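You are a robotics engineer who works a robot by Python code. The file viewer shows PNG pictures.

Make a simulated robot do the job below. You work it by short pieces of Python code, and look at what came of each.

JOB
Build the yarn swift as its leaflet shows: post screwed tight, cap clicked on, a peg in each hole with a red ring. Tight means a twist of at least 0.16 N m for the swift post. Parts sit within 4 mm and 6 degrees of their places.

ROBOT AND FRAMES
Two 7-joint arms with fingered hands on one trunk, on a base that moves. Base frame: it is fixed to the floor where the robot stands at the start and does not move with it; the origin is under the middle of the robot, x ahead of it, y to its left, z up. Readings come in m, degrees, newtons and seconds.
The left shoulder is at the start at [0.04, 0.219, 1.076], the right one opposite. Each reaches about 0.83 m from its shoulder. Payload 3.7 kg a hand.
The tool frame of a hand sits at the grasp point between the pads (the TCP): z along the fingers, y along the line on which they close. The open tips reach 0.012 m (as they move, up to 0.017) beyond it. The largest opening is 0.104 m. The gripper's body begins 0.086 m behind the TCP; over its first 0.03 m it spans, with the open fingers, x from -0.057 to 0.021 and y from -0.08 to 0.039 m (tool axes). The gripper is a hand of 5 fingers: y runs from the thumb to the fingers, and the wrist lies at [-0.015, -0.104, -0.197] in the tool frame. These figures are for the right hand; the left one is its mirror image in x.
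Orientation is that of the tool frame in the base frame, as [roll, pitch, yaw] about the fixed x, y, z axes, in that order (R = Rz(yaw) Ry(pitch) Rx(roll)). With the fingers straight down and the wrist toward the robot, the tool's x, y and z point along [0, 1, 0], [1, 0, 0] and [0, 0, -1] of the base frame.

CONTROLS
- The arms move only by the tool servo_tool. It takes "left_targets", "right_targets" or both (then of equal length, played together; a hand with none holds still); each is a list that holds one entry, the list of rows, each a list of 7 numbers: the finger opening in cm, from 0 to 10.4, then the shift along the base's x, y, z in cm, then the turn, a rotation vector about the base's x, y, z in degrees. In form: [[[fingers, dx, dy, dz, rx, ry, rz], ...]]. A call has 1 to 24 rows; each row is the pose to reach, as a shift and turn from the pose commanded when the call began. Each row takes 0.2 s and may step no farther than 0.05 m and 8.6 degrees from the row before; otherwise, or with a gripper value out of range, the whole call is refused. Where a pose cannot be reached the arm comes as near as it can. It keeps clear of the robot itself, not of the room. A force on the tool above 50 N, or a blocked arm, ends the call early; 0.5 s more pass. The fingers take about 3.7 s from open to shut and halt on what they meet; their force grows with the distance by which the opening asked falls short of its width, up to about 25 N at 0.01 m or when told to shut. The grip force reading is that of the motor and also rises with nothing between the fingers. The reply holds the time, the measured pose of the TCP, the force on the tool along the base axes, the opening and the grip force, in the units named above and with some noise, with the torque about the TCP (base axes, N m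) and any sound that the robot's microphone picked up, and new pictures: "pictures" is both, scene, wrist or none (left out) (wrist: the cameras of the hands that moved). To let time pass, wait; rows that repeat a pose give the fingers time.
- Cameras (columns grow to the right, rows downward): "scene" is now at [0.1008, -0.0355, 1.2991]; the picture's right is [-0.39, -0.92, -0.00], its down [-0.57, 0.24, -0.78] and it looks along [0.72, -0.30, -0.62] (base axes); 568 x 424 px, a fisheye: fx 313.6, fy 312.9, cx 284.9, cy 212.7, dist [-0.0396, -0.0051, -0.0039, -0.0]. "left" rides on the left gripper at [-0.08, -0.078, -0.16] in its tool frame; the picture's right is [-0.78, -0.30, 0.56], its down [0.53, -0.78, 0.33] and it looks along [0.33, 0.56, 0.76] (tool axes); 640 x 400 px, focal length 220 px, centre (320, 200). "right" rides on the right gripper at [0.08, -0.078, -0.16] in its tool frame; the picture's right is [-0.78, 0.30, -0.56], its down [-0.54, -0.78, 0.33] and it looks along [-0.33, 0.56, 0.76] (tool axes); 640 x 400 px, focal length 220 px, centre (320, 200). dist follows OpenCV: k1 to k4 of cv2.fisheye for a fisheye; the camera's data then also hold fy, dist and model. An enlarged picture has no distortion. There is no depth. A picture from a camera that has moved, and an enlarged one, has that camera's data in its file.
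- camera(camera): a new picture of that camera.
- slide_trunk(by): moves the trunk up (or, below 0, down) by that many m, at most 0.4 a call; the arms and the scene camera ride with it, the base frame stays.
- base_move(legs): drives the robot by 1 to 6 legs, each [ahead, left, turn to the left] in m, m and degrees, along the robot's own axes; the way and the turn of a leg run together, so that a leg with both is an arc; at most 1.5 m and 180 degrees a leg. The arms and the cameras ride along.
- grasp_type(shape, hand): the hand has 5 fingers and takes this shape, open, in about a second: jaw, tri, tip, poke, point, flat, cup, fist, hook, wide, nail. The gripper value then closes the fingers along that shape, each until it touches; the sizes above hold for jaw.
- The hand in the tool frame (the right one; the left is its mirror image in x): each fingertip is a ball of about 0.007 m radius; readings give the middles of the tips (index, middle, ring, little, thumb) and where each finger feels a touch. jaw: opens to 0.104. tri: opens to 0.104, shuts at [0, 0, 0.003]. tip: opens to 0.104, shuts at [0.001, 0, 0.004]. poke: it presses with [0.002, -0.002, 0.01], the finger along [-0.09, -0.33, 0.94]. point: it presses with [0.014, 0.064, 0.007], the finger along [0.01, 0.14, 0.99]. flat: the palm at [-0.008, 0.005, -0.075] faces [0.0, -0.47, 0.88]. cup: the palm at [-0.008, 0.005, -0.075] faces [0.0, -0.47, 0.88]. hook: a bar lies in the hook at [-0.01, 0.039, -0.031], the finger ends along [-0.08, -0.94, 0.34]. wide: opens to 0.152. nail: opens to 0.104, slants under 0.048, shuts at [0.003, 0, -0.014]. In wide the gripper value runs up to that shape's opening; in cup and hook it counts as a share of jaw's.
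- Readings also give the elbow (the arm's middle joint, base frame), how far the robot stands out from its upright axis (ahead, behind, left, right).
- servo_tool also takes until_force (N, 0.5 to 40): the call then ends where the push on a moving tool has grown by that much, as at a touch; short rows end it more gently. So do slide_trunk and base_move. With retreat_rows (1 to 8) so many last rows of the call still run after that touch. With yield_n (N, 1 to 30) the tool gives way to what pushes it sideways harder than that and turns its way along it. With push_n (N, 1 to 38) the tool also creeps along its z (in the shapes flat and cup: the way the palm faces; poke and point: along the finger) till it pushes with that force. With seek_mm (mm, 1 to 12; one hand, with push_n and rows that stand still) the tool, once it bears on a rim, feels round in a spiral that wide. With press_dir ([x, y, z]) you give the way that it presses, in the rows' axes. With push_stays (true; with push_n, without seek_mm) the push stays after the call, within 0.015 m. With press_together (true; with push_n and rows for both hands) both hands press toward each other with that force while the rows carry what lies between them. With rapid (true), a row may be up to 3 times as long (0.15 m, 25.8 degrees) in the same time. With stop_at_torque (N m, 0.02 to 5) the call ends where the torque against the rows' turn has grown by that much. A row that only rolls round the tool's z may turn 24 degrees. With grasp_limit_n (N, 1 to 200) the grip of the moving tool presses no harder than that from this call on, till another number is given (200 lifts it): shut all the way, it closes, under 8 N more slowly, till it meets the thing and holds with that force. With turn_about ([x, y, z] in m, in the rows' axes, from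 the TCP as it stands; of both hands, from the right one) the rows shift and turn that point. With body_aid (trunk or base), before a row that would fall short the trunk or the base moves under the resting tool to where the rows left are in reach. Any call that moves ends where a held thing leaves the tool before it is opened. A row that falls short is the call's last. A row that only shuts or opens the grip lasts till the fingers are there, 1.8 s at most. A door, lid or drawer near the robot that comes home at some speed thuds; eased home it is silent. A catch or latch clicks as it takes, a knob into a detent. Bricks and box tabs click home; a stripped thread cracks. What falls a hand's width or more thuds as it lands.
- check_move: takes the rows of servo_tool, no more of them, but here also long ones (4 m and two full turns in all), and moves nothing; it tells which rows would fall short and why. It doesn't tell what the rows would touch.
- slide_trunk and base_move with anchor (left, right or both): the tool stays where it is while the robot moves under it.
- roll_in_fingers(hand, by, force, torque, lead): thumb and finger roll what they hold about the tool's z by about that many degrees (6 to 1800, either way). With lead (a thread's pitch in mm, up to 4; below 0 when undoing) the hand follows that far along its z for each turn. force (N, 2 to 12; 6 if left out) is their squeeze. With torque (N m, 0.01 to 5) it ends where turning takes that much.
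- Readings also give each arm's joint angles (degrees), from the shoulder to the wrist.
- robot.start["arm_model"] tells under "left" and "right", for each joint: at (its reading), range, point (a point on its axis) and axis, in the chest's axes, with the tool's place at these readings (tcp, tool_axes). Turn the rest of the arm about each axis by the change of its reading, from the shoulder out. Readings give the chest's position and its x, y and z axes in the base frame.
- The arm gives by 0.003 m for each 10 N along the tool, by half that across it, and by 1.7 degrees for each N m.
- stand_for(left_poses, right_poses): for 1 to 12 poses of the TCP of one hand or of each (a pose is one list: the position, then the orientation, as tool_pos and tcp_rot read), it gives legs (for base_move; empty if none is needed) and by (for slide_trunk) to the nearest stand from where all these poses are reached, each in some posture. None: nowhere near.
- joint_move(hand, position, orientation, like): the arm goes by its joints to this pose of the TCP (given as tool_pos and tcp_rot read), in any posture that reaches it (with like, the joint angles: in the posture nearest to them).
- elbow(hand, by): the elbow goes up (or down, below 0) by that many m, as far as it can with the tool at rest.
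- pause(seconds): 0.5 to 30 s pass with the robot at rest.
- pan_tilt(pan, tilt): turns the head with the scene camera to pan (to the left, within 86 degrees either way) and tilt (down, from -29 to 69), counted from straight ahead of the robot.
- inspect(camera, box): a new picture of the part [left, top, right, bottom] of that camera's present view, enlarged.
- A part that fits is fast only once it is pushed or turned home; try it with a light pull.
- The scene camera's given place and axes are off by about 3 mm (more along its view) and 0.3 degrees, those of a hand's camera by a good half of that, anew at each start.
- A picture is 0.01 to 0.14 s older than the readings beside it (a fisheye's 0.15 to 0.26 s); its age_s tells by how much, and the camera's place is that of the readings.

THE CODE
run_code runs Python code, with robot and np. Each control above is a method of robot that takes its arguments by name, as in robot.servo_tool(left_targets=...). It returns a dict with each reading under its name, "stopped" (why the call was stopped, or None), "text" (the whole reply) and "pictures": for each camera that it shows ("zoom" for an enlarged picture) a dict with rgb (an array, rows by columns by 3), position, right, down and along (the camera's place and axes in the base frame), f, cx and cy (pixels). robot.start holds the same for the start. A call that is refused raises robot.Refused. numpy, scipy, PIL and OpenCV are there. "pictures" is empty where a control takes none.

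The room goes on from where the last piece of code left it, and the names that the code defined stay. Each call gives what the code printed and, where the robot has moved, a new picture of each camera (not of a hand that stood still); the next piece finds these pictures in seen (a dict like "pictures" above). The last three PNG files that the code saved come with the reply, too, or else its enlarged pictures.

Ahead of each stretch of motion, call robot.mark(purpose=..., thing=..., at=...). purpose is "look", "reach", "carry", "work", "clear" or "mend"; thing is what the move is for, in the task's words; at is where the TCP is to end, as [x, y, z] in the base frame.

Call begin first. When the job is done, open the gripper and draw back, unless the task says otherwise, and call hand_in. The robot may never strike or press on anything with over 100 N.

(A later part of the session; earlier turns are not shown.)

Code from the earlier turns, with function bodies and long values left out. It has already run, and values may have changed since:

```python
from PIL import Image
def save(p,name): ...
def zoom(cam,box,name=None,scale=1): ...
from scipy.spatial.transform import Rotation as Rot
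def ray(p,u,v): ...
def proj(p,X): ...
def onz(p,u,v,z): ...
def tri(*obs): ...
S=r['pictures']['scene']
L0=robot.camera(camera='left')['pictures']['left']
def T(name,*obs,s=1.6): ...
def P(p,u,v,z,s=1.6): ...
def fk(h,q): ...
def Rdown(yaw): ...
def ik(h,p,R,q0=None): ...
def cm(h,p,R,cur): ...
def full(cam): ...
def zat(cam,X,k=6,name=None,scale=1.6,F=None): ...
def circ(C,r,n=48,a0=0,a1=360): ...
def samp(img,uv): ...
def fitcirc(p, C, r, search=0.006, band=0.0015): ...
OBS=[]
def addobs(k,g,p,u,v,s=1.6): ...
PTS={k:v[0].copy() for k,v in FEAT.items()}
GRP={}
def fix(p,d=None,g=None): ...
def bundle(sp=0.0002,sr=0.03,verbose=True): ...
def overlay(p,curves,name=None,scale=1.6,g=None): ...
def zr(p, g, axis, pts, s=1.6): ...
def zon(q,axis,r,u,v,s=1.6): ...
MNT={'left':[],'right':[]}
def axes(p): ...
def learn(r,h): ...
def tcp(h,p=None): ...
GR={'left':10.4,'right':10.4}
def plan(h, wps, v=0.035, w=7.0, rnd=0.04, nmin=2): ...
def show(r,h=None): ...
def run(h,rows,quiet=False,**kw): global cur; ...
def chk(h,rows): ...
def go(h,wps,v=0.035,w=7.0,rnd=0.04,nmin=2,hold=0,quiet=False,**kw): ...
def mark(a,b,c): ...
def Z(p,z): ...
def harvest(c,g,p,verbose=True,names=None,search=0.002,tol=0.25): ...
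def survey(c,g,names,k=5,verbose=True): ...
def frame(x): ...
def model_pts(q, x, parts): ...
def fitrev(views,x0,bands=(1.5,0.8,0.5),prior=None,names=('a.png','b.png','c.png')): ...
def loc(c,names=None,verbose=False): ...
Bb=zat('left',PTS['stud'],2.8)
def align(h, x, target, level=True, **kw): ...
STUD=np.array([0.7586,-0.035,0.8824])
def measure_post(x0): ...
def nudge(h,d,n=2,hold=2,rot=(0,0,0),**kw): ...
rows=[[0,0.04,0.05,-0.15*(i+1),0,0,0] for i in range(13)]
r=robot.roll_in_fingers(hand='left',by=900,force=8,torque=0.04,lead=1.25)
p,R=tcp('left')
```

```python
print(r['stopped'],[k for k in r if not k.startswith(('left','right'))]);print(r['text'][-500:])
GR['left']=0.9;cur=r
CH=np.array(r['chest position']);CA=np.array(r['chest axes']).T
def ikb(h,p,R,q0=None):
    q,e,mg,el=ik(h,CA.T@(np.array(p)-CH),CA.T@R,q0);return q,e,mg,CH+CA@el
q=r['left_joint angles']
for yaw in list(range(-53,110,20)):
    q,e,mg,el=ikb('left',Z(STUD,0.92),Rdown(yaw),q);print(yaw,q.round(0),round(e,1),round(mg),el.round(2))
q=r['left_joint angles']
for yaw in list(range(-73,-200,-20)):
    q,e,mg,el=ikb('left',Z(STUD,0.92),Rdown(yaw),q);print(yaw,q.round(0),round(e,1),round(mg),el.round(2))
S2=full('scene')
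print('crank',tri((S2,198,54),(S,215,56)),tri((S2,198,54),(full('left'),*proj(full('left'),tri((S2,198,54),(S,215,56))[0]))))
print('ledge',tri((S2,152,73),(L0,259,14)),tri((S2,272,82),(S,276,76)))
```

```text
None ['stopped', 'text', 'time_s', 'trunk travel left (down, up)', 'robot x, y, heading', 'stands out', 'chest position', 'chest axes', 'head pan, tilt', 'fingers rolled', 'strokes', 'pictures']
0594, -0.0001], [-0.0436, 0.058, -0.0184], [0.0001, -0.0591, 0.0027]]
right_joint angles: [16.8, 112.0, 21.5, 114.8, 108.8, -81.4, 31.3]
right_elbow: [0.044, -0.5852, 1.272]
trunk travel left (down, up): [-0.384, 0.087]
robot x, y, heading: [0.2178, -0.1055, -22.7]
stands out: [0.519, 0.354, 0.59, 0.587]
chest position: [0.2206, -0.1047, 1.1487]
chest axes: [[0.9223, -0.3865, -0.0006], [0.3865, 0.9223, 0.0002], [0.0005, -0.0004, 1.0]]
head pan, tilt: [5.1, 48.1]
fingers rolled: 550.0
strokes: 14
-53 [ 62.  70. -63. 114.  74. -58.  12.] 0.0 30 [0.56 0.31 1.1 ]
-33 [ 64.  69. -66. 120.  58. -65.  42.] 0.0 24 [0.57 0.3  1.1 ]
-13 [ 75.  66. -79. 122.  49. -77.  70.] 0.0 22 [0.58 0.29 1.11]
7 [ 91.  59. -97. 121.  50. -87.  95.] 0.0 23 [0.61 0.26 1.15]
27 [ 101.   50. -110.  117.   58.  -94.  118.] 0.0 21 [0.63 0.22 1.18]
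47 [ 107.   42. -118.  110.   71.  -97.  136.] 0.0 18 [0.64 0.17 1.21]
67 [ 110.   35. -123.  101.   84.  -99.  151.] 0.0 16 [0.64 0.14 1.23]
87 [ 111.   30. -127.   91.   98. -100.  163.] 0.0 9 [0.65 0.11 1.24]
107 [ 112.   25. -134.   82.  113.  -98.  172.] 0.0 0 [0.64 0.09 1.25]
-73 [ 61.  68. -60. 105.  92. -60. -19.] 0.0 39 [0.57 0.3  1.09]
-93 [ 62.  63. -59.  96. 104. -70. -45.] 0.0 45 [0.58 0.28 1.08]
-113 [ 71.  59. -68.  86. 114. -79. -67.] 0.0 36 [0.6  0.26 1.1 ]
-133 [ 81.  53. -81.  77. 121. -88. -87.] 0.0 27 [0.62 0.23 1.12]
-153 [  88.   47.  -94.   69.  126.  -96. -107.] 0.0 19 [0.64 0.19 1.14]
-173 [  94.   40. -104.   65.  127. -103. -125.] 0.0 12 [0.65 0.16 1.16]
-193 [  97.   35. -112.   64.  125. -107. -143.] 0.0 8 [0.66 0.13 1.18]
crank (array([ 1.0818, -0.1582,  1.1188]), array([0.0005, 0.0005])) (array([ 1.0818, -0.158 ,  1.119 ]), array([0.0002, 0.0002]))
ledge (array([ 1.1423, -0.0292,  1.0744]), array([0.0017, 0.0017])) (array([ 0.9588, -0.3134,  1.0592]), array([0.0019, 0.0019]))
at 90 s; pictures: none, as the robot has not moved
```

```python
mark('work','swift post',Z(STUD,0.917))
r=robot.grasp_type(shape='tri',hand='left');GR['left']=10.4;print(r['left_fingertips'])
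r=go('left',[(Z(STUD,0.917),Rdown(45),4.2)],w=7.8,hold=2);learn(r,'left')
p,R=tcp('left');print(p,R)
B1=zat('left',Z(STUD,0.92),3,'a.png')
```

```text
[[-0.006, 0.0539, 0.0038], [0.0086, 0.052, 0.0044], [0.0251, -0.0076, -0.059], [0.0359, -0.0083, -0.0632], [0.0002, -0.0579, 0.0018]]
left_tool_pos: [0.7586, -0.0358, 0.9156]
left_tcp_rot: [-179.7, -0.3, 134.9]
left_force: [0.4, 0.7, 0.1]
left_mean force: [-0.18, 0.05, -0.01]
left_torque: [0.02, 0.01, 0.02]
left_grip_width: 0.0411
left_gripper_force: 0.1
left_shape: tri
left_fingertips: [[-0.0086, 0.0275, 0.0037], [0.0087, 0.0283, 0.0038], [0.025, -0.0074, -0.0548], [0.0368, -0.0076, -0.0627], [0.0007, -0.0284, 0.0031]]
left_joint angles: [78.5, 46.6, -82.1, 111.2, 52.8, -115.6, 124.1]
left_elbow: [0.6361, 0.1938, 1.1056]
left joints allow a turn about the tool's z of: [280.0, -50.0]
[ 0.7557 -0.0344  0.9156] [[-0.7064  0.7078 -0.0049]
 [ 0.7078  0.7064 -0.0002]
 [ 0.0033 -0.0036 -1.    ]]
at 95 s; pictures: scene, left, a.png
```

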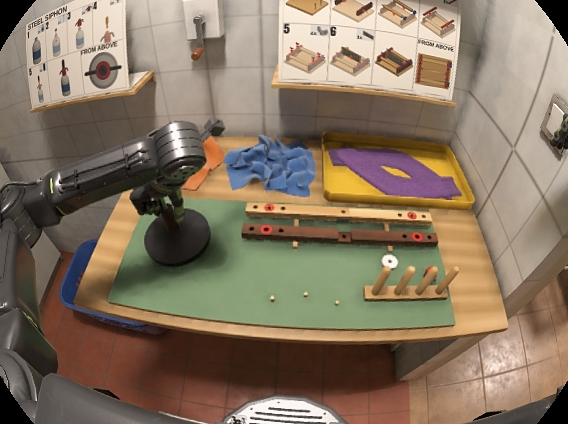

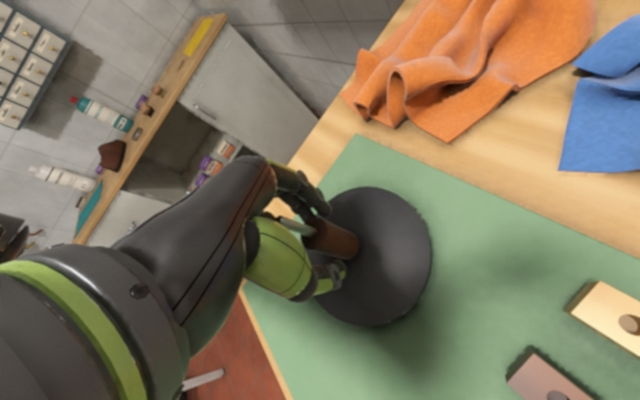

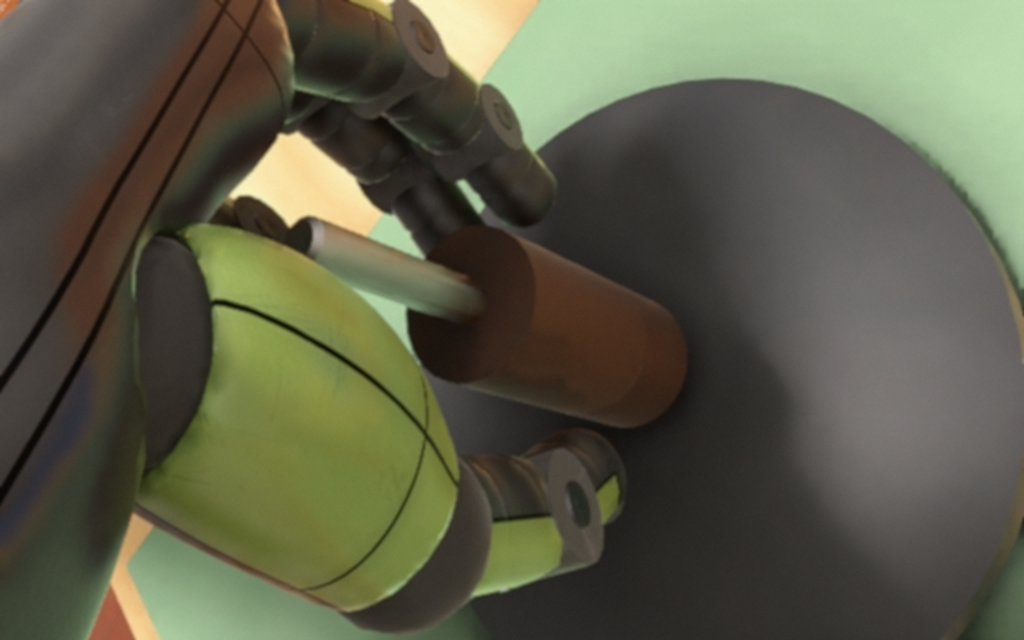

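```python
M0=Rot.from_matrix([m[1] for m in MNT['left']]).mean()
for m in MNT['left']: print((m[0]*1000).round(1),(Rot.from_matrix(m[1])*M0.inv()).as_rotvec(degrees=True).round(2))
PL2=[('c',0,.014,-80,80),('s',0.003,0.055,.014,(1,-1)),('c',.06,.014,-120,110),('s',.08,.1,.004,(1,))]
GRP['X']=np.zeros(6)
x1=fitrev([(B1,'X',PL2)],[*Z(STUD,0.8712),0,0],bands=(4,2.5,1.5,0.8,0.5),prior=[1,1,1e-5,1e-4,1e-4])
print('post in tool (by camera)',R.T@(x1[:3]-p)*1000)
pr=np.array(r['left_tool_pos']);print('post in tool (by reading)',R.T@(STUD-pr)*1000, r['chest position'],r['chest axes'])
```

```text
[ -80.5  -78.  -160.7] [ 0.16 -0.03  0.09]
[ -81.4  -78.2 -161.1] [-0.05  0.14 -0.03]
[ -80.4  -77.9 -160.8] [ 0.16 -0.03  0.07]
[ -81.6  -77.6 -160. ] [-0.03 -0.04 -0.06]
[ -81.1  -77.  -160.8] [-0.01 -0.04 -0.07]
[ -81.5  -76.4 -159.5] [0.01 0.01 0.  ]
[ -81.5  -78.3 -159.3] [-0.   -0.18  0.15]
[ -82.1  -77.8 -160. ] [-0.08  0.09 -0.04]
[ -80.3  -78.3 -159.2] [-0.02  0.06 -0.13]
[ -78.9  -76.5 -159.9] [ 0.07  0.01 -0.01]
[ -81.8  -78.5 -159.6] [-0.13  0.13  0.06]
[ -77.4  -79.1 -160.1] [-0.09 -0.11 -0.04]
fit [ 0.759  -0.0322  0.8712] tilt [ 0. -0.] med 0.076 rms 0.131
post in tool (by camera) [-0.9833  4.0189 44.3763]
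post in tool (by reading) [ 0.4575  0.6858 33.1994] [0.2211, -0.1059, 1.1475] [[0.9222, -0.3866, -0.0011], [0.3866, 0.9222, 0.0007], [0.0007, -0.001, 1.0]]
at 95 s; pictures: a.png
```

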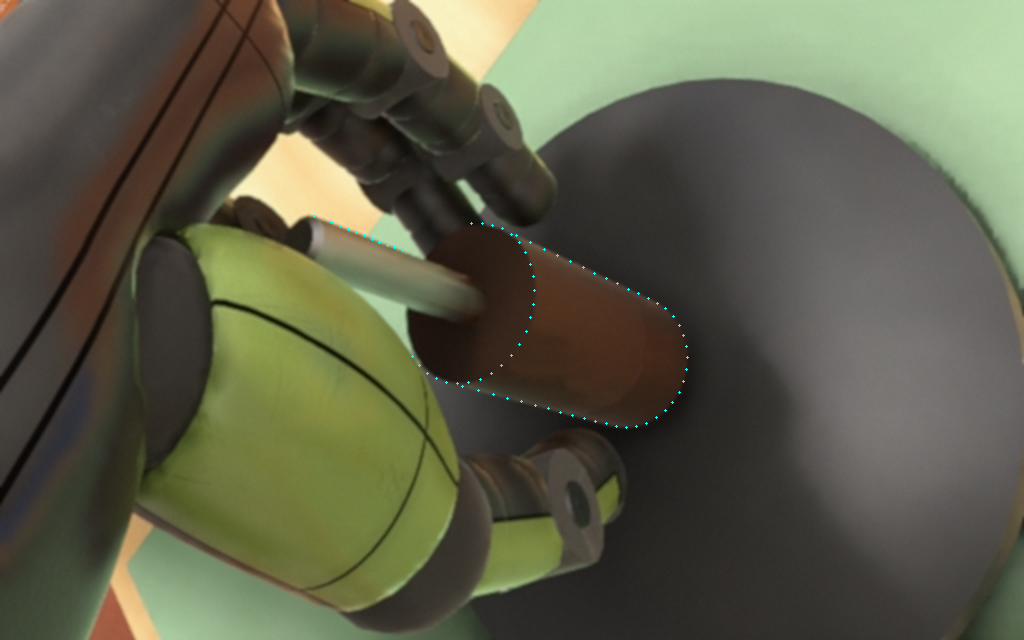

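```python
MT={'left':np.array([-0.080,-0.078,-0.160]),'right':np.array([0.080,-0.078,-0.160])}
def tcpc(h,p=None,g=None):
    p=p or full(h)
    if g: p=fix(p,GRP[g])
    M=Rot.from_matrix([m[1] for m in MNT[h]]).mean().as_matrix();R=axes(p)@M.T;return p['position']-R@MT[h],R
for g,xx,rd in (('L3',[0.7548,-0.0306,0.8973,3.53,1.38],[0.7601,-0.0336,0.9778]),('L11',[0.7603,-0.0361,0.8855,0.22,-0.13],[0.763,-0.0327,0.9651]),('L13',[0.7577,-0.0355,0.8845,0.07,-0.13],None),('L15',[0.7587,-0.0348,0.8718,0.17,-0.35],[0.7598,-0.0316,0.9502]),('L17',[0.7586,-0.0348,0.8712,0.15,-0.17],[0.7629,-0.0327,0.9531]),('L2',[*Z(PTS['pin0'],0.8335),0,0],[0.5612,-0.19,0.9576])):
    pic=[o[3] for o in OBS if o[2]==g][0];pv,Rv=tcpc('left',pic,g);xx=np.r_[xx[:3],np.radians(xx[3:])]
    print(g,'vis',pv,'cam',tcpc('left',pic)[0],'read',rd,'pin in tool',(Rv.T@(xx[:3]+frame(xx)@[0,0,0.076]-pv)*1000).round(1))
```

```text
L3 vis [ 0.7583 -0.034   0.9769] cam [ 0.7581 -0.0345  0.9769] read [0.7601, -0.0336, 0.9778] pin in tool [-2.1  0.4  3.7]
L11 vis [ 0.7614 -0.0347  0.9655] cam [ 0.7616 -0.0338  0.9654] read [0.763, -0.0327, 0.9651] pin in tool [-1.8  0.7  4. ]
L13 vis [ 0.7594 -0.0341  0.9638] cam [ 0.7605 -0.0327  0.9636] read None pin in tool [-2.3  0.3  3.3]
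L15 vis [ 0.7605 -0.0339  0.9507] cam [ 0.7614 -0.0323  0.9501] read [0.7598, -0.0316, 0.9502] pin in tool [-2.5 -0.1  2.9]
L17 vis [ 0.7611 -0.0342  0.9531] cam [ 0.7616 -0.0336  0.9531] read [0.7629, -0.0327, 0.9531] pin in tool [-2.5 -1.4  5.8]
L2 vis [ 0.56   -0.1919  0.958 ] cam [ 0.5601 -0.1913  0.9576] read [0.5612, -0.19, 0.9576] pin in tool [ 0.4  1.  48.5]
at 95 s; pictures: none, as the robot has not moved
```

```python
MT['left']=np.array([-0.0783,-0.0783,-0.160])
def tcp(h,p=None,g=None): return tcpc(h,p,g)
def brief(r,h='left'): print(r['stopped'],r[h+'_tool_pos'],r[h+'_tcp_rot'],'F',r.get(h+'_mean force',r[h+'_force']),'T',r[h+'_torque'],'w',r[h+'_grip_width'],r[h+'_gripper_force'],'t',r['time_s'],{k:v for k,v in r.items() if 'sound' in k or 'hear' in k})
BASE0=zat('scene',STUD-[0,0,0.02],6)
r=run('left',[[3.6,0.11,0.31,0,0,0,0],[0,0.11,0.31,0,0,0,0],[0,0.11,0.31,0,0,0,0]],grasp_limit_n=9)
def turnrows(g,a,dz=0,step=22):
    n=int(np.ceil(abs(a)/step))+1;t=np.arange(1,n+1)/n;k=1/n
    u=np.where(t<k,t*t/(2*k),np.where(t>1-k,1-k-(1-t)**2/(2*k),t-k/2))/(1-k)
    return [[g,0,0,float(dz*100*s),0,0,float(a*s)] for s in u]
print(chk('left',turnrows(0,-200,-0.0007)))
```

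```text
left_tool_pos: [0.7594, -0.0334, 0.9162]
left_tcp_rot: [-179.8, -0.3, 134.9]
left_force: [-0.2, 0.3, -0.1]
left_mean force: [-0.04, -0.41, 0.18]
left_torque: [0.01, 0.0, 0.05]
left_grip_width: 0.0213
left_gripper_force: 9.7
left_shape: tri
left_fingertips: [[-0.0088, 0.0168, 0.0041], [0.0092, 0.0171, 0.0033], [0.025, -0.0072, -0.0614], [0.036, -0.008, -0.0664], [0.0, -0.0189, 0.0027]]
left_touch: [[-0.0067, 0.0121, 0.0039], [0.0063, 0.0124, 0.0042], -, -, [0.0, -0.0148, 0.0031]]
left_joint angles: [81.5, 47.3, -85.6, 111.2, 54.6, -113.7, 124.9]
left_elbow: [0.6356, 0.1971, 1.1133]
left joints allow a turn about the tool's z of: [280.0, -50.0]
True
at 97 s; pictures: scene, left, 402_zoom.png
```

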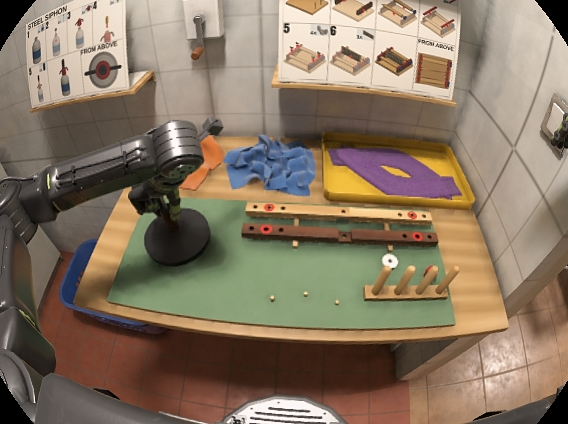

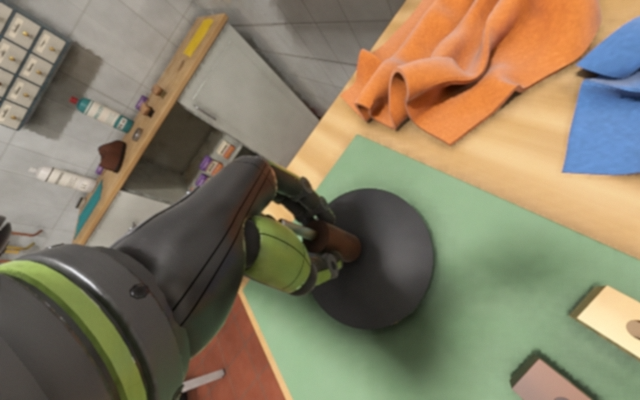

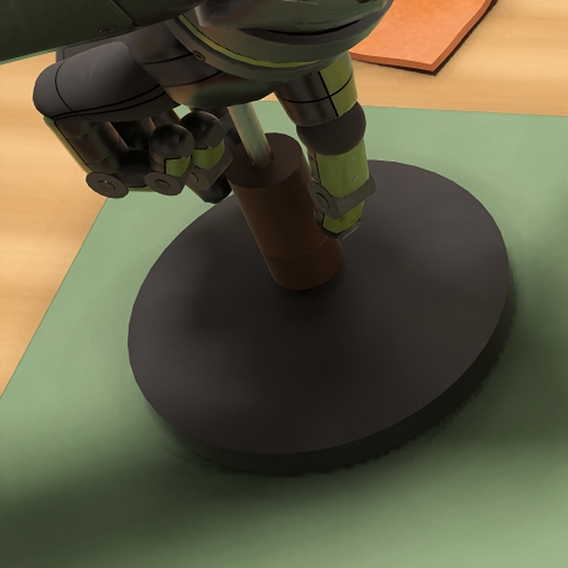

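```python
r=run('left',turnrows(0,-200,-0.0007,step=16),stop_at_torque=0.13)
PS2=[('c',0,.014,-80,60),('c',0.018,.014,-70,70),('s',0.003,0.055,.014,(1,-1)),('c',.06,.014,-100,100)]
def post_h(z0,parts=PL2):
    global Bb,B1
    Bb=zat('left',STUD-[0,0,0.02],2.2);B1=zat('left',Z(STUD,z0+0.04),3.5)
    xb=fitrev([(Bb,'X',[('c',0,.0747,-110,125)])],[*Z(STUD,0.85),0,0],bands=(5,3,1.5,0.8,0.5),prior=[1,1,1e-5,1e-4,1e-4],names=())
    x=fitrev([(B1,'X',parts)],[*Z(xb,z0),0,0],bands=(2,1.2,0.8,0.5),prior=[1e-5,1e-5,1,.003,.003],names=('a.png',))
    print('foot over rim mm',round((x[2]-xb[2])*1000,2));return x,xb
x,xb=post_h(0.8705)
BASE1=zat('scene',STUD-[0,0,0.02],6,'b.png')
```

```text
left_tool_pos: [0.7588, -0.0335, 0.9148]
left_tcp_rot: [179.9, -0.1, -65.1]
left_force: [3.8, -0.1, 0.5]
left_torque: [0.05, -0.03, 0.01]
left_grip_width: 0.021
left_gripper_force: 8.8
left_shape: tri
left_fingertips: [[-0.0081, 0.0156, 0.0043], [0.0088, 0.0159, 0.003], [0.0251, -0.0042, -0.0668], [0.0366, -0.0063, -0.0713], [-0.0008, -0.0204, 0.0038]]
left_touch: [[-0.006, 0.012, 0.0043], [0.0062, 0.0123, 0.0028], -, -, [0.0005, -0.0155, 0.0027]]
left_joint angles: [84.9, 46.9, -87.5, 69.7, 122.3, -99.6, -107.3]
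left_elbow: [0.6382, 0.1947, 1.129]
left joints allow a turn about the tool's z of: [80.0, -250.0]
fit [ 0.7591 -0.0324  0.85  ] tilt [ 0. -0.] med 0.014 rms 0.132
fit [ 0.7589 -0.0324  0.8709] tilt [-0.19 -0.17] med 0.053 rms 0.255
foot over rim mm 20.87
at 100 s; pictures: scene, left, a.png, b.png
```

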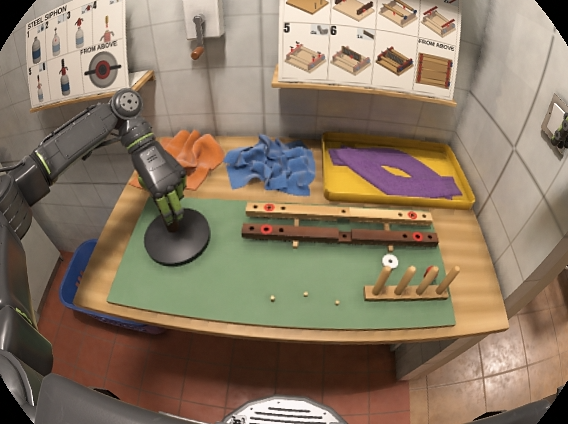

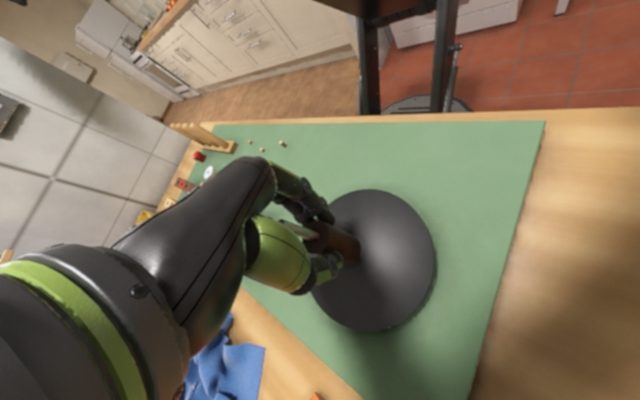

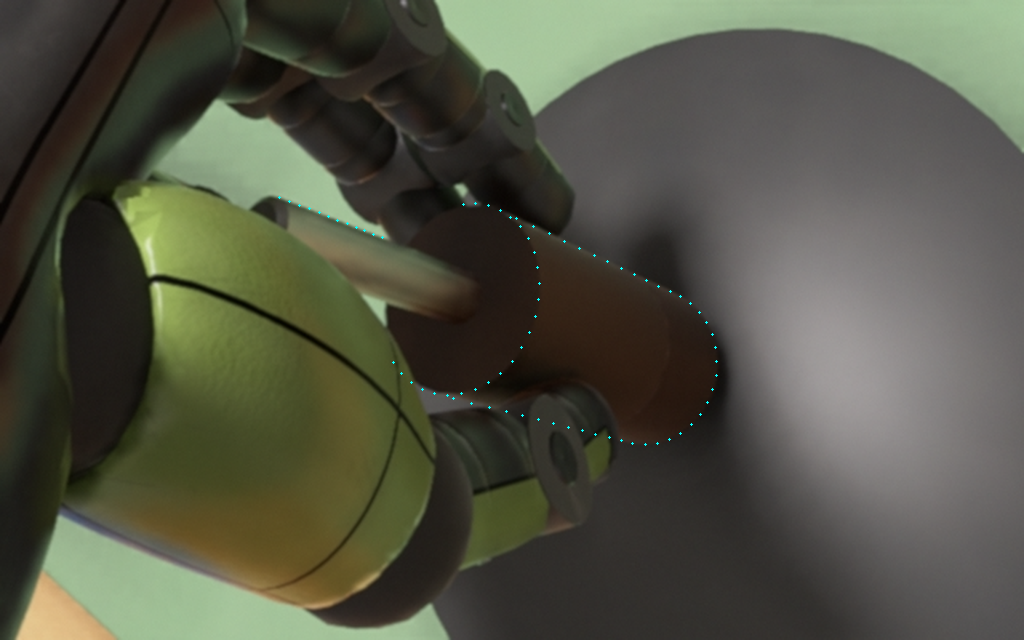

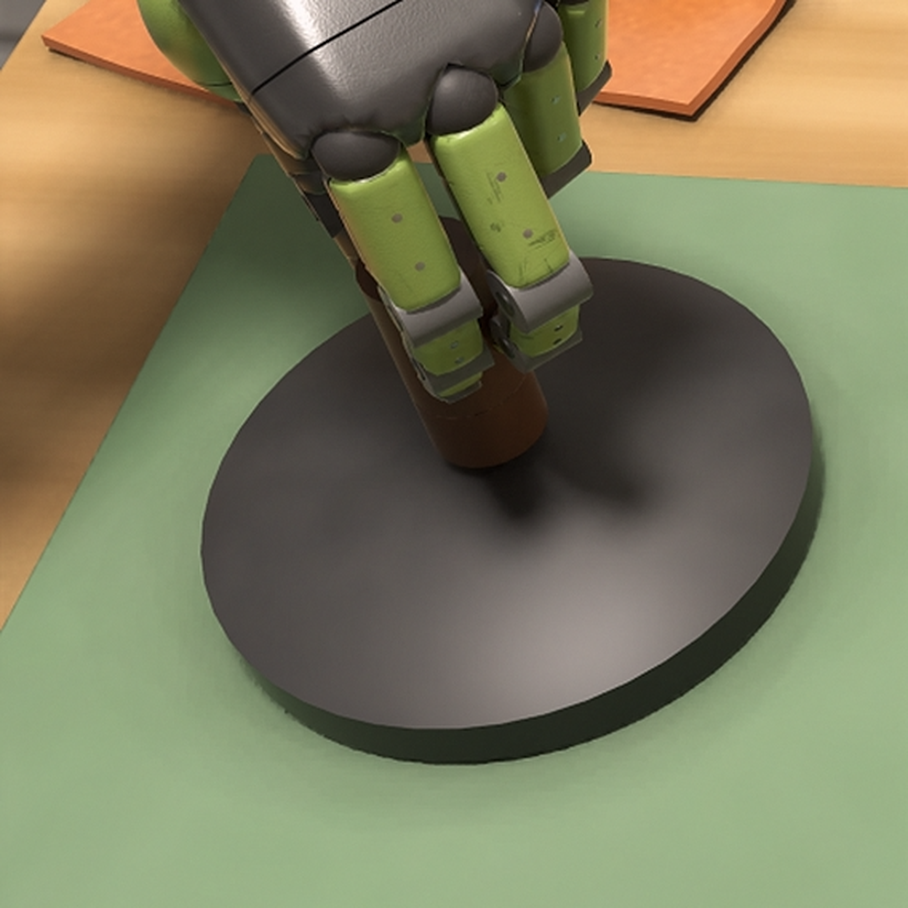

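```python
def yawnow(h='left'): return (cur[h+'_tcp_rot'][2]-90+200)%360-200
def stroke(a=200,step=20,tq=0.13,start=45):
    back=start-yawnow()
    rows=[[3.3,0,0,0,0,0,0]]+turnrows(3.3,back,step=23);rows+=[[0]+rows[-1][1:]]
    r=run('left',rows,quiet=True)
    if r['stopped']: return r
    brief(r)
    r=run('left',turnrows(0,-a,-0.00125*a/360,step=step),quiet=True,stop_at_torque=tq);brief(r);return r
for i in range(2):
    r=stroke();x,xb=post_h(x[2]-0.0007)
    if r['stopped']: break
```

```text
None [0.7583, -0.0331, 0.9157] [-179.9, 0.0, 135.0] F [-0.2, 0.1, -0.4] T [0.01, -0.01, 0.0] w 0.0225 6.9 t 104.8 {}
None [0.7598, -0.0351, 0.9147] [-180.0, -0.2, -65.1] F [3.5, -0.8, 0.0] T [-0.01, -0.1, 0.04] w 0.0215 8.6 t 107.5 {}
fit [ 0.7583 -0.0329  0.85  ] tilt [ 0. -0.] med 0.014 rms 0.119
fit [ 0.7581 -0.0329  0.8699] tilt [-0.31 -0.11] med 0.086 rms 0.231
foot over rim mm 19.88
None [0.7578, -0.0328, 0.9134] [-179.7, -0.3, 135.1] F [-1.0, -0.9, -0.5] T [-0.01, 0.04, 0.01] w 0.0221 8.2 t 113.0 {}
None [0.7582, -0.0321, 0.9139] [-180.0, -0.1, -65.0] F [0.1, -1.0, 0.5] T [0.0, 0.02, 0.0] w 0.0202 6.8 t 115.8 {}
fit [ 0.7584 -0.0333  0.85  ] tilt [ 0. -0.] med 0.024 rms 0.081
fit [ 0.7582 -0.0333  0.8692] tilt [-0.13  0.  ] med 0.046 rms 0.325
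foot over rim mm 19.22
at 116 s; pictures: scene, a.png
```

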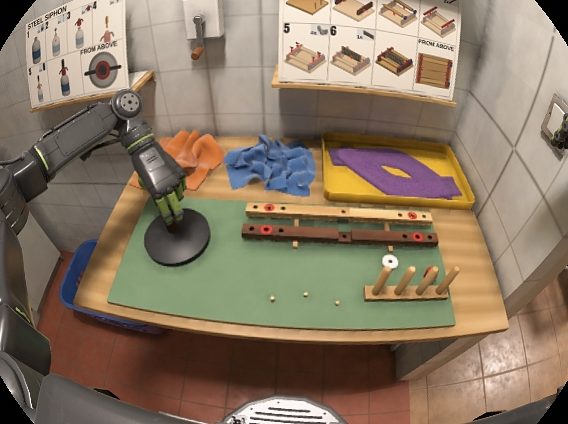

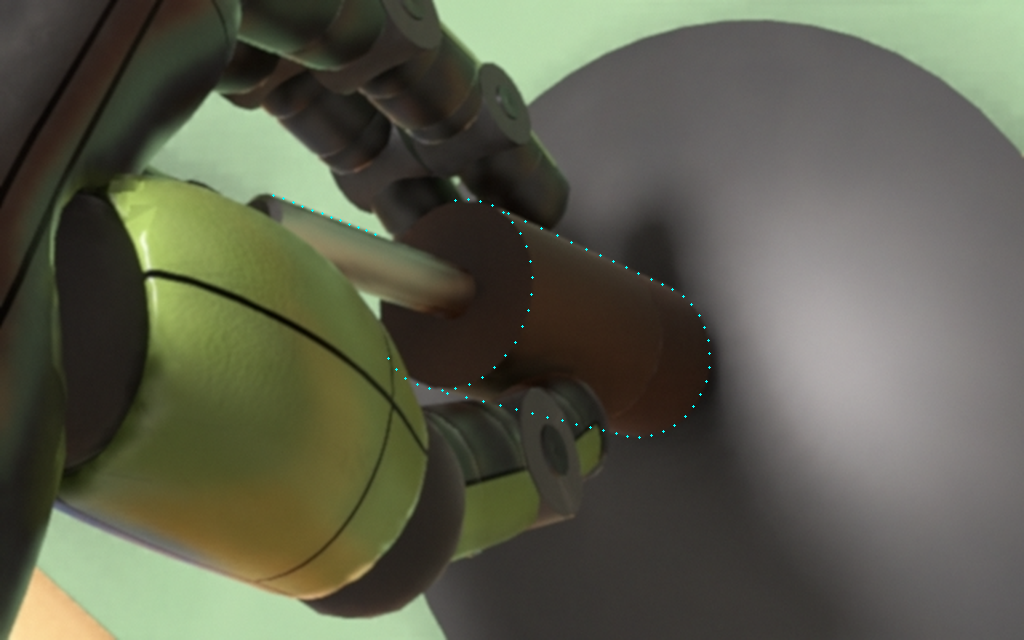

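```python
for i in range(5):
    gap=(x[2]-xb[2])*1000-16
    r=stroke(step=20 if gap>1.5 else 10);x,xb=post_h(x[2]-0.0007)
    if r['stopped']: break
show(r,'left')
```

```text
None [0.7575, -0.0331, 0.9151] [179.8, -0.3, 134.8] F [-0.4, -0.9, -0.3] T [0.01, 0.04, 0.01] w 0.0212 8.5 t 120.5 {}
None [0.759, -0.0327, 0.9145] [179.9, -0.1, -65.1] F [3.3, -2.3, 1.4] T [-0.01, -0.05, 0.03] w 0.0192 9.2 t 123.3 {}
fit [ 0.7596 -0.0336  0.85  ] tilt [0. 0.] med 0.046 rms 0.089
fit [ 0.7596 -0.0336  0.8692] tilt [-0.32  0.02] med 0.072 rms 0.157
foot over rim mm 19.2
None [0.7573, -0.0327, 0.914] [-179.9, 0.0, 135.1] F [1.0, 0.1, 0.4] T [0.03, -0.01, 0.04] w 0.0209 6.3 t 128.9 {}
None [0.7597, -0.0317, 0.9136] [179.9, -0.1, -64.8] F [2.6, -1.2, -0.4] T [0.03, -0.01, 0.03] w 0.02 9.0 t 131.6 {}
fit [ 0.7578 -0.0325  0.85  ] tilt [-0. -0.] med 0.048 rms 0.136
fit [ 0.7577 -0.0325  0.8678] tilt [-0.26 -0.1 ] med 0.087 rms 0.174
foot over rim mm 17.83
None [0.7585, -0.0319, 0.9128] [179.9, -0.3, 134.9] F [-1.0, -1.3, 0.0] T [0.0, -0.01, 0.05] w 0.0211 9.2 t 136.4 {}
None [0.7603, -0.0331, 0.9132] [-179.9, -0.2, -65.1] F [0.0, -1.9, -0.3] T [-0.04, 0.02, 0.04] w 0.0193 8.8 t 139.2 {}
fit [ 0.7578 -0.033   0.85  ] tilt [0. 0.] med 0.023 rms 0.087
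fit [ 0.7578 -0.033   0.8676] tilt [-0.25  0.24] med 0.087 rms 0.156
foot over rim mm 17.58
None [0.7593, -0.0321, 0.9117] [-179.8, -0.3, 134.9] F [-1.9, -1.9, -0.6] T [0.01, -0.02, 0.0] w 0.0199 9.0 t 144.0 {}
None [0.7597, -0.0329, 0.9118] [179.7, -0.3, -64.8] F [2.9, 0.1, -0.7] T [-0.01, -0.02, 0.04] w 0.0207 9.3 t 146.7 {}
fit [ 0.7592 -0.0325  0.85  ] tilt [ 0. -0.] med 0.017 rms 0.122
fit [ 0.7589 -0.0325  0.8664] tilt [-0.52 -0.03] med 0.045 rms 0.336
foot over rim mm 16.45
None [0.7591, -0.0331, 0.9112] [-179.8, -0.3, 134.8] F [0.8, -0.3, 0.1] T [-0.01, -0.02, -0.01] w 0.022 6.7 t 151.7 {}
left_tool_pos: [0.7588, -0.0311, 0.9112]
left_tcp_rot: [179.9, -0.1, -36.9]
left_force: [-1.1, -0.3, 1.3]
left_torque: [-0.04, -0.01, 0.08]
left_grip_width: 0.0221
left_gripper_force: 9.2
left_shape: tri
left_fingertips: [[-0.0091, 0.0166, 0.0041], [0.0091, 0.0159, 0.0035], [0.0256, -0.005, -0.066], [0.0372, -0.0065, -0.0713], [0.0009, -0.019, 0.0019]]
left_touch: [[-0.0057, 0.0133, 0.0034], [0.0075, 0.0129, 0.0033], -, -, [0.0003, -0.0131, 0.0016]]
left_joint angles: [89.6, 56.3, -96.7, 79.9, 128.2, -78.6, -86.8]
left_elbow: [0.6212, 0.2407, 1.1437]
left joints allow a turn about the tool's z of: [110.0, -230.0]
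stopped in row 19 (left hand): the torque grew by the amount asked; the commanded pose is now the measured one
stopped in row 19 (left hand): the torque grew by the amount asked; the commanded pose is now the measured one [0.7588, -0.0311, 0.9112] [179.9, -0.1, -36.9] F [-1.1, -0.3, 1.3] T [-0.04, -0.01, 0.08] w 0.0221 9.2 t 159.1 {}
fit [ 0.7587 -0.0312  0.85  ] tilt [-0. -0.] med 0.0 rms 0.088
fit [ 0.7587 -0.0312  0.8729] tilt [-1.67 -0.4 ] med 0.018 rms 0.175
foot over rim mm 22.85
left_tool_pos: [0.7588, -0.0311, 0.9112]
left_tcp_rot: [179.9, -0.1, -36.9]
left_force: [-1.1, -0.3, 1.3]
left_torque: [-0.04, -0.01, 0.08]
left_grip_width: 0.0221
left_gripper_force: 9.2
left_shape: tri
left_fingertips: [[-0.0091, 0.0166, 0.0041], [0.0091, 0.0159, 0.0035], [0.0256, -0.005, -0.066], [0.0372, -0.0065, -0.0713], [0.0009, -0.019, 0.0019]]
left_touch: [[-0.0057, 0.0133, 0.0034], [0.0075, 0.0129, 0.0033], -, -, [0.0003, -0.0131, 0.0016]]
left_joint angles: [89.6, 56.3, -96.7, 79.9, 128.2, -78.6, -86.8]
left_elbow: [0.6212, 0.2407, 1.1437]
left joints allow a turn about the tool's z of: [110.0, -230.0]
stopped in row 19 (left hand): the torque grew by the amount asked; the commanded pose is now the measured one
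at 159 s; pictures: scene, left, a.png
```

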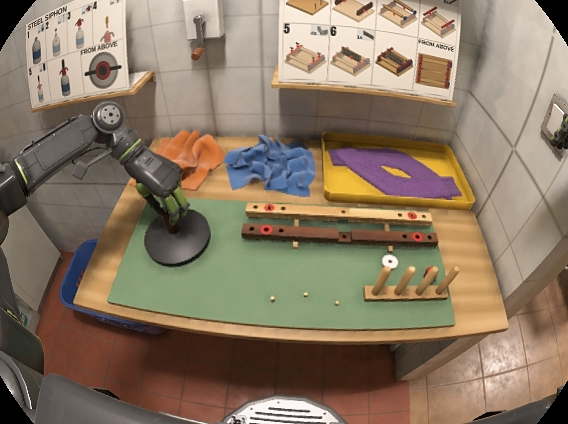

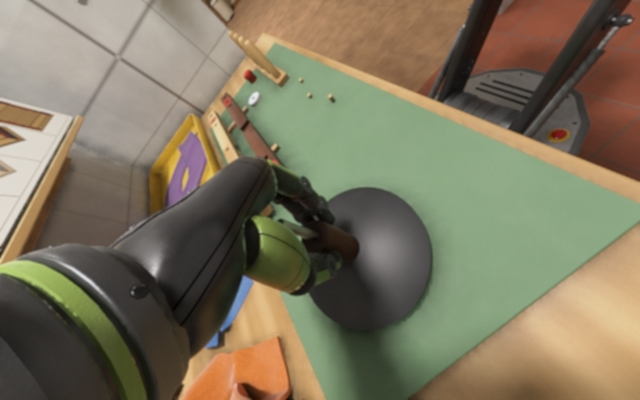

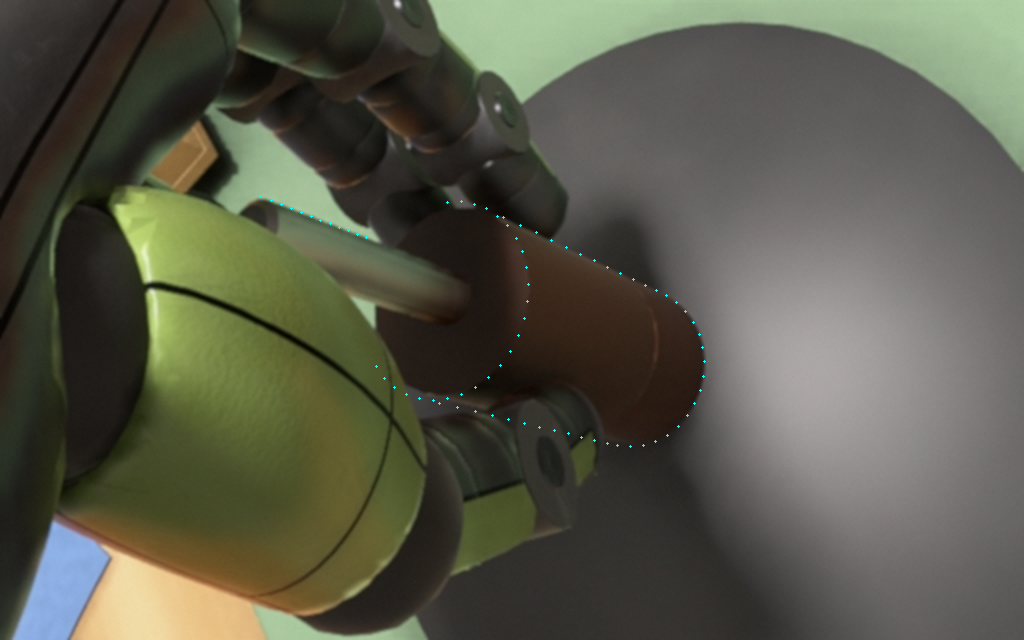

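```python
r=run('left',[[0,0,0,0,0,0,0]]+[[0,0,0,0,0,0,-2.0*(i+1)] for i in range(18)],stop_at_torque=0.18,grasp_limit_n=20)
```

```text
left_tool_pos: [0.7589, -0.031, 0.9115]
left_tcp_rot: [-179.9, -0.4, -66.3]
left_force: [0.3, 1.7, 0.2]
left_torque: [-0.01, 0.01, 0.24]
left_grip_width: 0.0189
left_gripper_force: 20.8
left_shape: tri
left_fingertips: [[-0.0088, 0.0157, 0.0038], [0.0074, 0.0168, 0.0045], [0.0249, -0.0044, -0.066], [0.0372, -0.0065, -0.0713], [-0.0015, -0.0179, 0.0033]]
left_touch: [[-0.0062, 0.0118, 0.0041], [0.0063, 0.0128, 0.0042], -, -, [-0.0009, -0.0132, 0.0035]]
left_joint angles: [89.3, 46.6, -96.3, 69.2, 126.6, -96.6, -111.1]
left_elbow: [0.6354, 0.1914, 1.1431]
left joints allow a turn about the tool's z of: [80.0, -250.0]
stopped in row 17 (left hand): the torque grew by the amount asked; the commanded pose is now the measured one
at 166 s; pictures: scene, left
```

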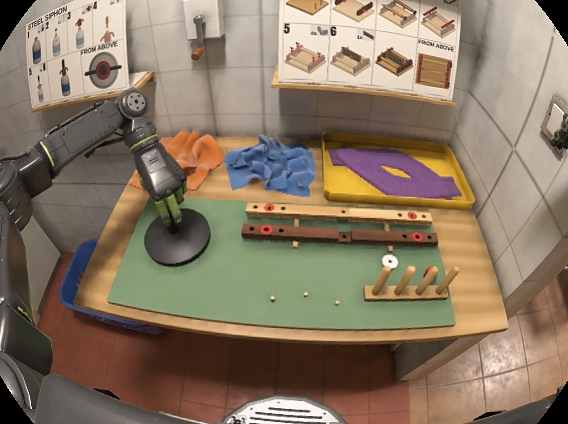

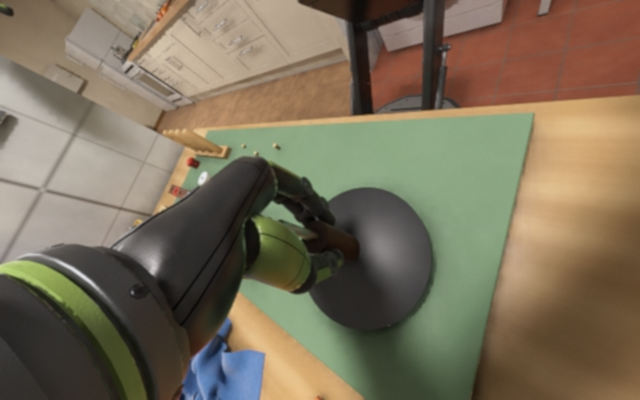

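```python
gs=loc('scene');gr=loc('right',['nub1','nub2','d0','d130','d190','l130','l190','l0','wash','d-130'])
W1=zat('scene',PTS['wash'],12);W2=zat('right',PTS['wash'],8)
for p_,g in ((W1,gs),(W2,gr)): print(fitcirc(fix(p_,g=g),PTS['wash'],0.017,search=0.001,band=0.003))
CAP=np.array([0.5,-0.5035,0.86])
C2=zat('right',CAP,8)
wx=PTS['wash']*[1,1,0]
cs=[circ(wx+[0,0,z],0.017,60) for z in (PTS['wash'][2],PTS['wash'][2]-0.01)]
overlay(W1,cs,'a.png',g=gs)
Image.fromarray(np.vstack([np.array(overlay(W2,cs,g=gr)),np.array(overlay(C2,[],g=gr))])).save('b.png')
print({k:PTS[k] for k in ('wash','d0','l0','d160','nub1','peg1')})
L2c=[o[3] for o in OBS if o[2]=='L2' and o[0]=='wash'][0];overlay(L2c,cs,'c.png',g='L2');
```

```text
S19 12 feat [ 0.3  0.2  0.5 -0.6 -0.1 -0.4] res [0.05 0.1  0.11 0.08 0.1  0.13 0.03 0.1  0.03 0.05 0.08 0.07]
R20 10 feat [ 0.3  1.4  0.6 -0.8  0.4 -0.7] res [0.11 0.11 0.08 0.02 0.03 0.02 0.02 0.07 0.09 0.1 ]
(array([ 0.5626, -0.4387,  0.8445]), np.float64(0.016852946452655355), np.float64(0.607302099532343), np.float64(190.0984011247302))
(array([ 0.5626, -0.439 ,  0.8445]), np.float64(0.016898542837502844), np.float64(0.04804004087993521), np.float64(227.3206217079644))
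{'wash': array([ 0.5629, -0.439 ,  0.8445]), 'd0': array([ 0.646 , -0.3705,  0.8532]), 'l0': array([ 0.7016, -0.3923,  0.8623]), 'd160': array([ 0.5875, -0.5188,  0.8626]), 'nub1': array([ 0.553 , -0.2534,  0.8418]), 'peg1': array([ 0.5099, -0.3762,  0.9324])}
at 166 s; pictures: a.png, b.png, c.png
```

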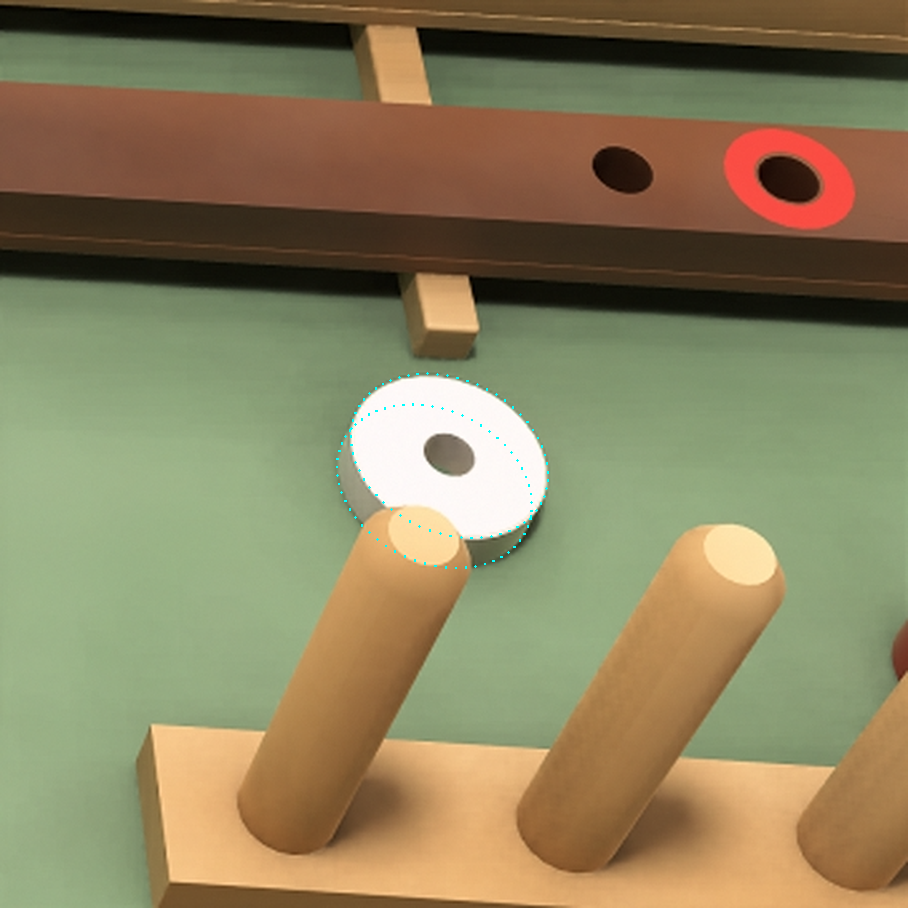

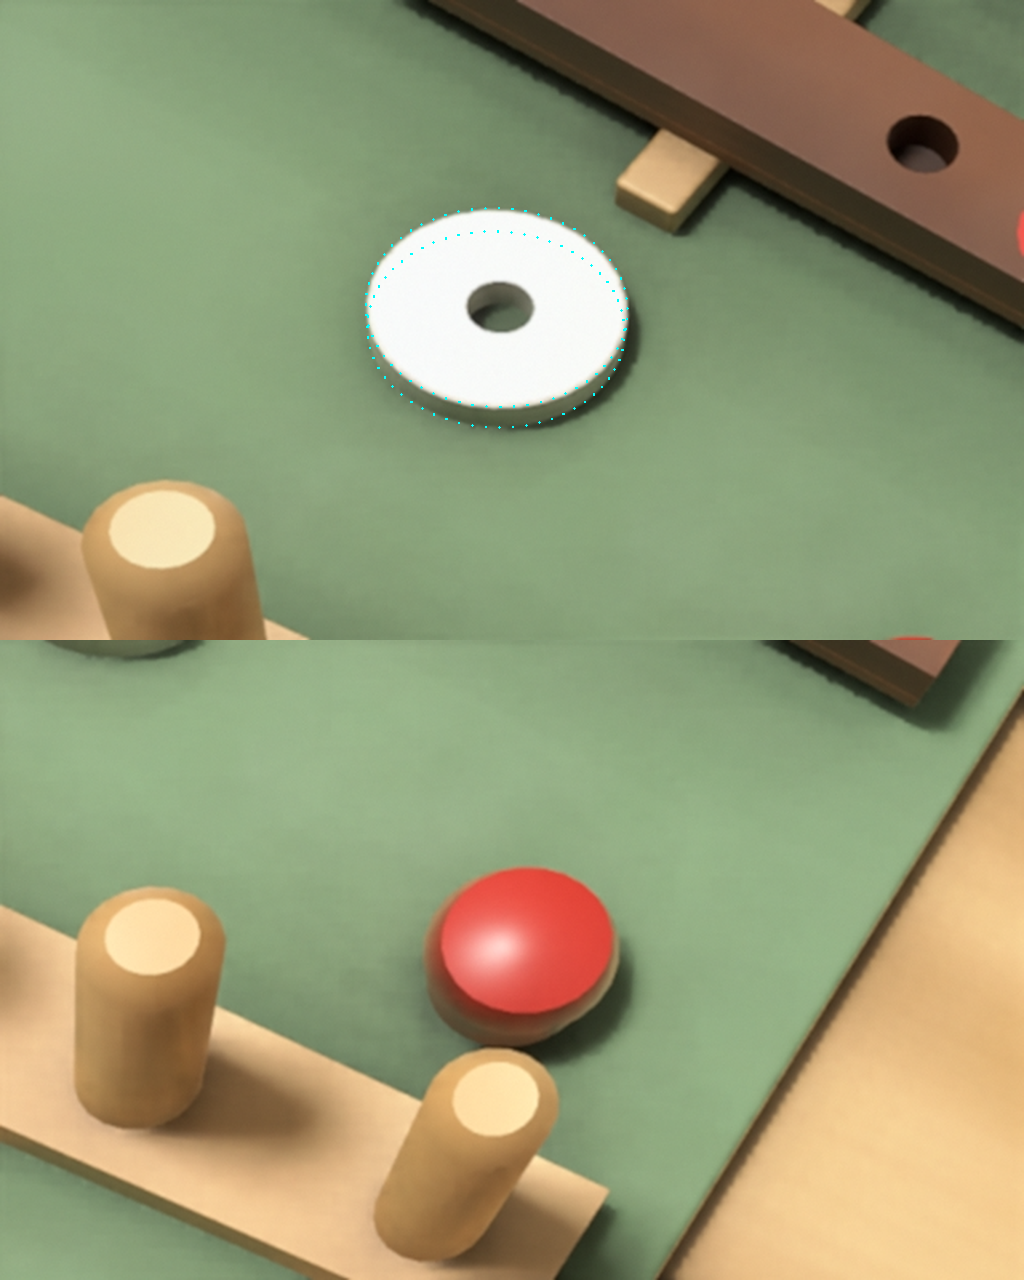

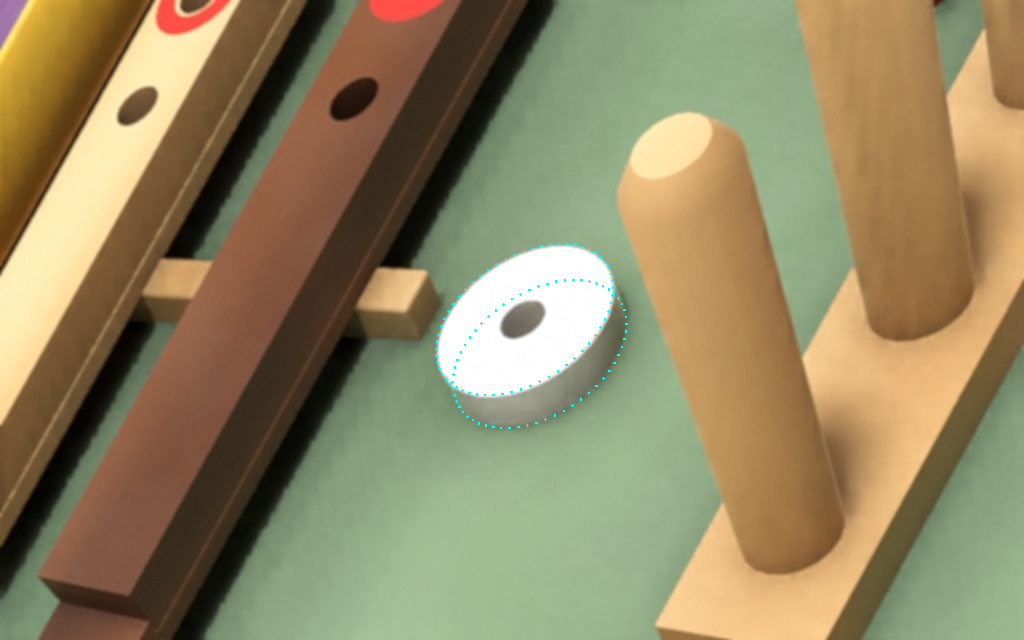

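```python
p,R=tcp('left');WA=PTS['wash'].copy();Rw=Rdown(-110)
mark('clear','swift post',Z(p,0.995))
r=run('left',[[4.2,0,0,0,0,0,0]],quiet=True,grasp_limit_n=12);brief(r)
mark('reach','washer',Z(WA,0.845))
r=go('left',[(Z(p,1.012),None,5.0),(Z(p+(WA-p)*0.35,1.012),Rdown(-135),5.0),(Z(WA,0.95),Rw,5.0),(Z(WA,0.868),None,5.0)],v=0.036,rnd=0.03,hold=1);learn(r,'left')
gl=loc('left',['wash','d130','d160','d190','l190','nub1','nub2','peg1','peg2','peg3','peg4'],verbose=True)
p,R=tcp('left',g=gl);print(p,tcp('left')[0],'washer in tool',R.T@(WA-p)*1000)
B1=zat('left',WA,3,'a.png')
```

```text
None [0.759, -0.0313, 0.9116] [-179.9, -0.5, -66.6] F [0.02, 0.67, 0.27] T [0.03, 0.02, 0.0] w 0.0422 0.1 t 167.2 {}
left_tool_pos: [0.5616, -0.4408, 0.8669]
left_tcp_rot: [179.9, 0.0, -20.2]
left_force: [-1.3, -0.2, 0.2]
left_torque: [0.01, 0.0, 0.0]
left_grip_width: 0.049
left_gripper_force: 0.0
left_shape: tri
left_fingertips: [[-0.0093, 0.0301, 0.0036], [0.0078, 0.0311, 0.0041], [0.0252, -0.0067, -0.056], [0.037, -0.0078, -0.0619], [0.001, -0.0329, 0.0025]]
left_joint angles: [92.4, -1.5, -109.9, 73.9, 112.5, -36.0, -22.7]
left_elbow: [0.6225, -0.0626, 1.156]
left joints allow a turn about the tool's z of: [50.0, -10.0]
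L21 wash [1.9 3.1] 4.82 0.53 0 False
L21 d130 [-1.7  2.8] 5.23 0.52 6 False
L21 d160 [-1.7 -0.2] 11.05 0.77 5 False
L21 d190 [-1.2  1.8] 5.09 0.71 3 False
L21 l190 [-0.5 -2.6] 4.54 0.7 1 False
L21 nub2 [-0.5  0.2] 3.22 0.1 136 True
L21 peg1 [-0.6 -0.2] 5.01 0.13 87 True
L21 peg2 [-0.6 -0.4] 5.04 0.18 79 True
L21 peg3 [-0.7 -0.8] 5.0 0.05 58 True
L21 peg4 [-1.2 -1.4] 5.07 0.17 58 True
L21 5 feat [ 0.1  0.6  1.1 -0.8 -0.1  0.2] res [0.02 0.08 0.1  0.15 0.18]
[ 0.5607 -0.4407  0.8675] [ 0.5601 -0.4407  0.8682] washer in tool [ 1.5111 -2.4001 22.9867]
at 172 s; pictures: scene, left, a.png
```

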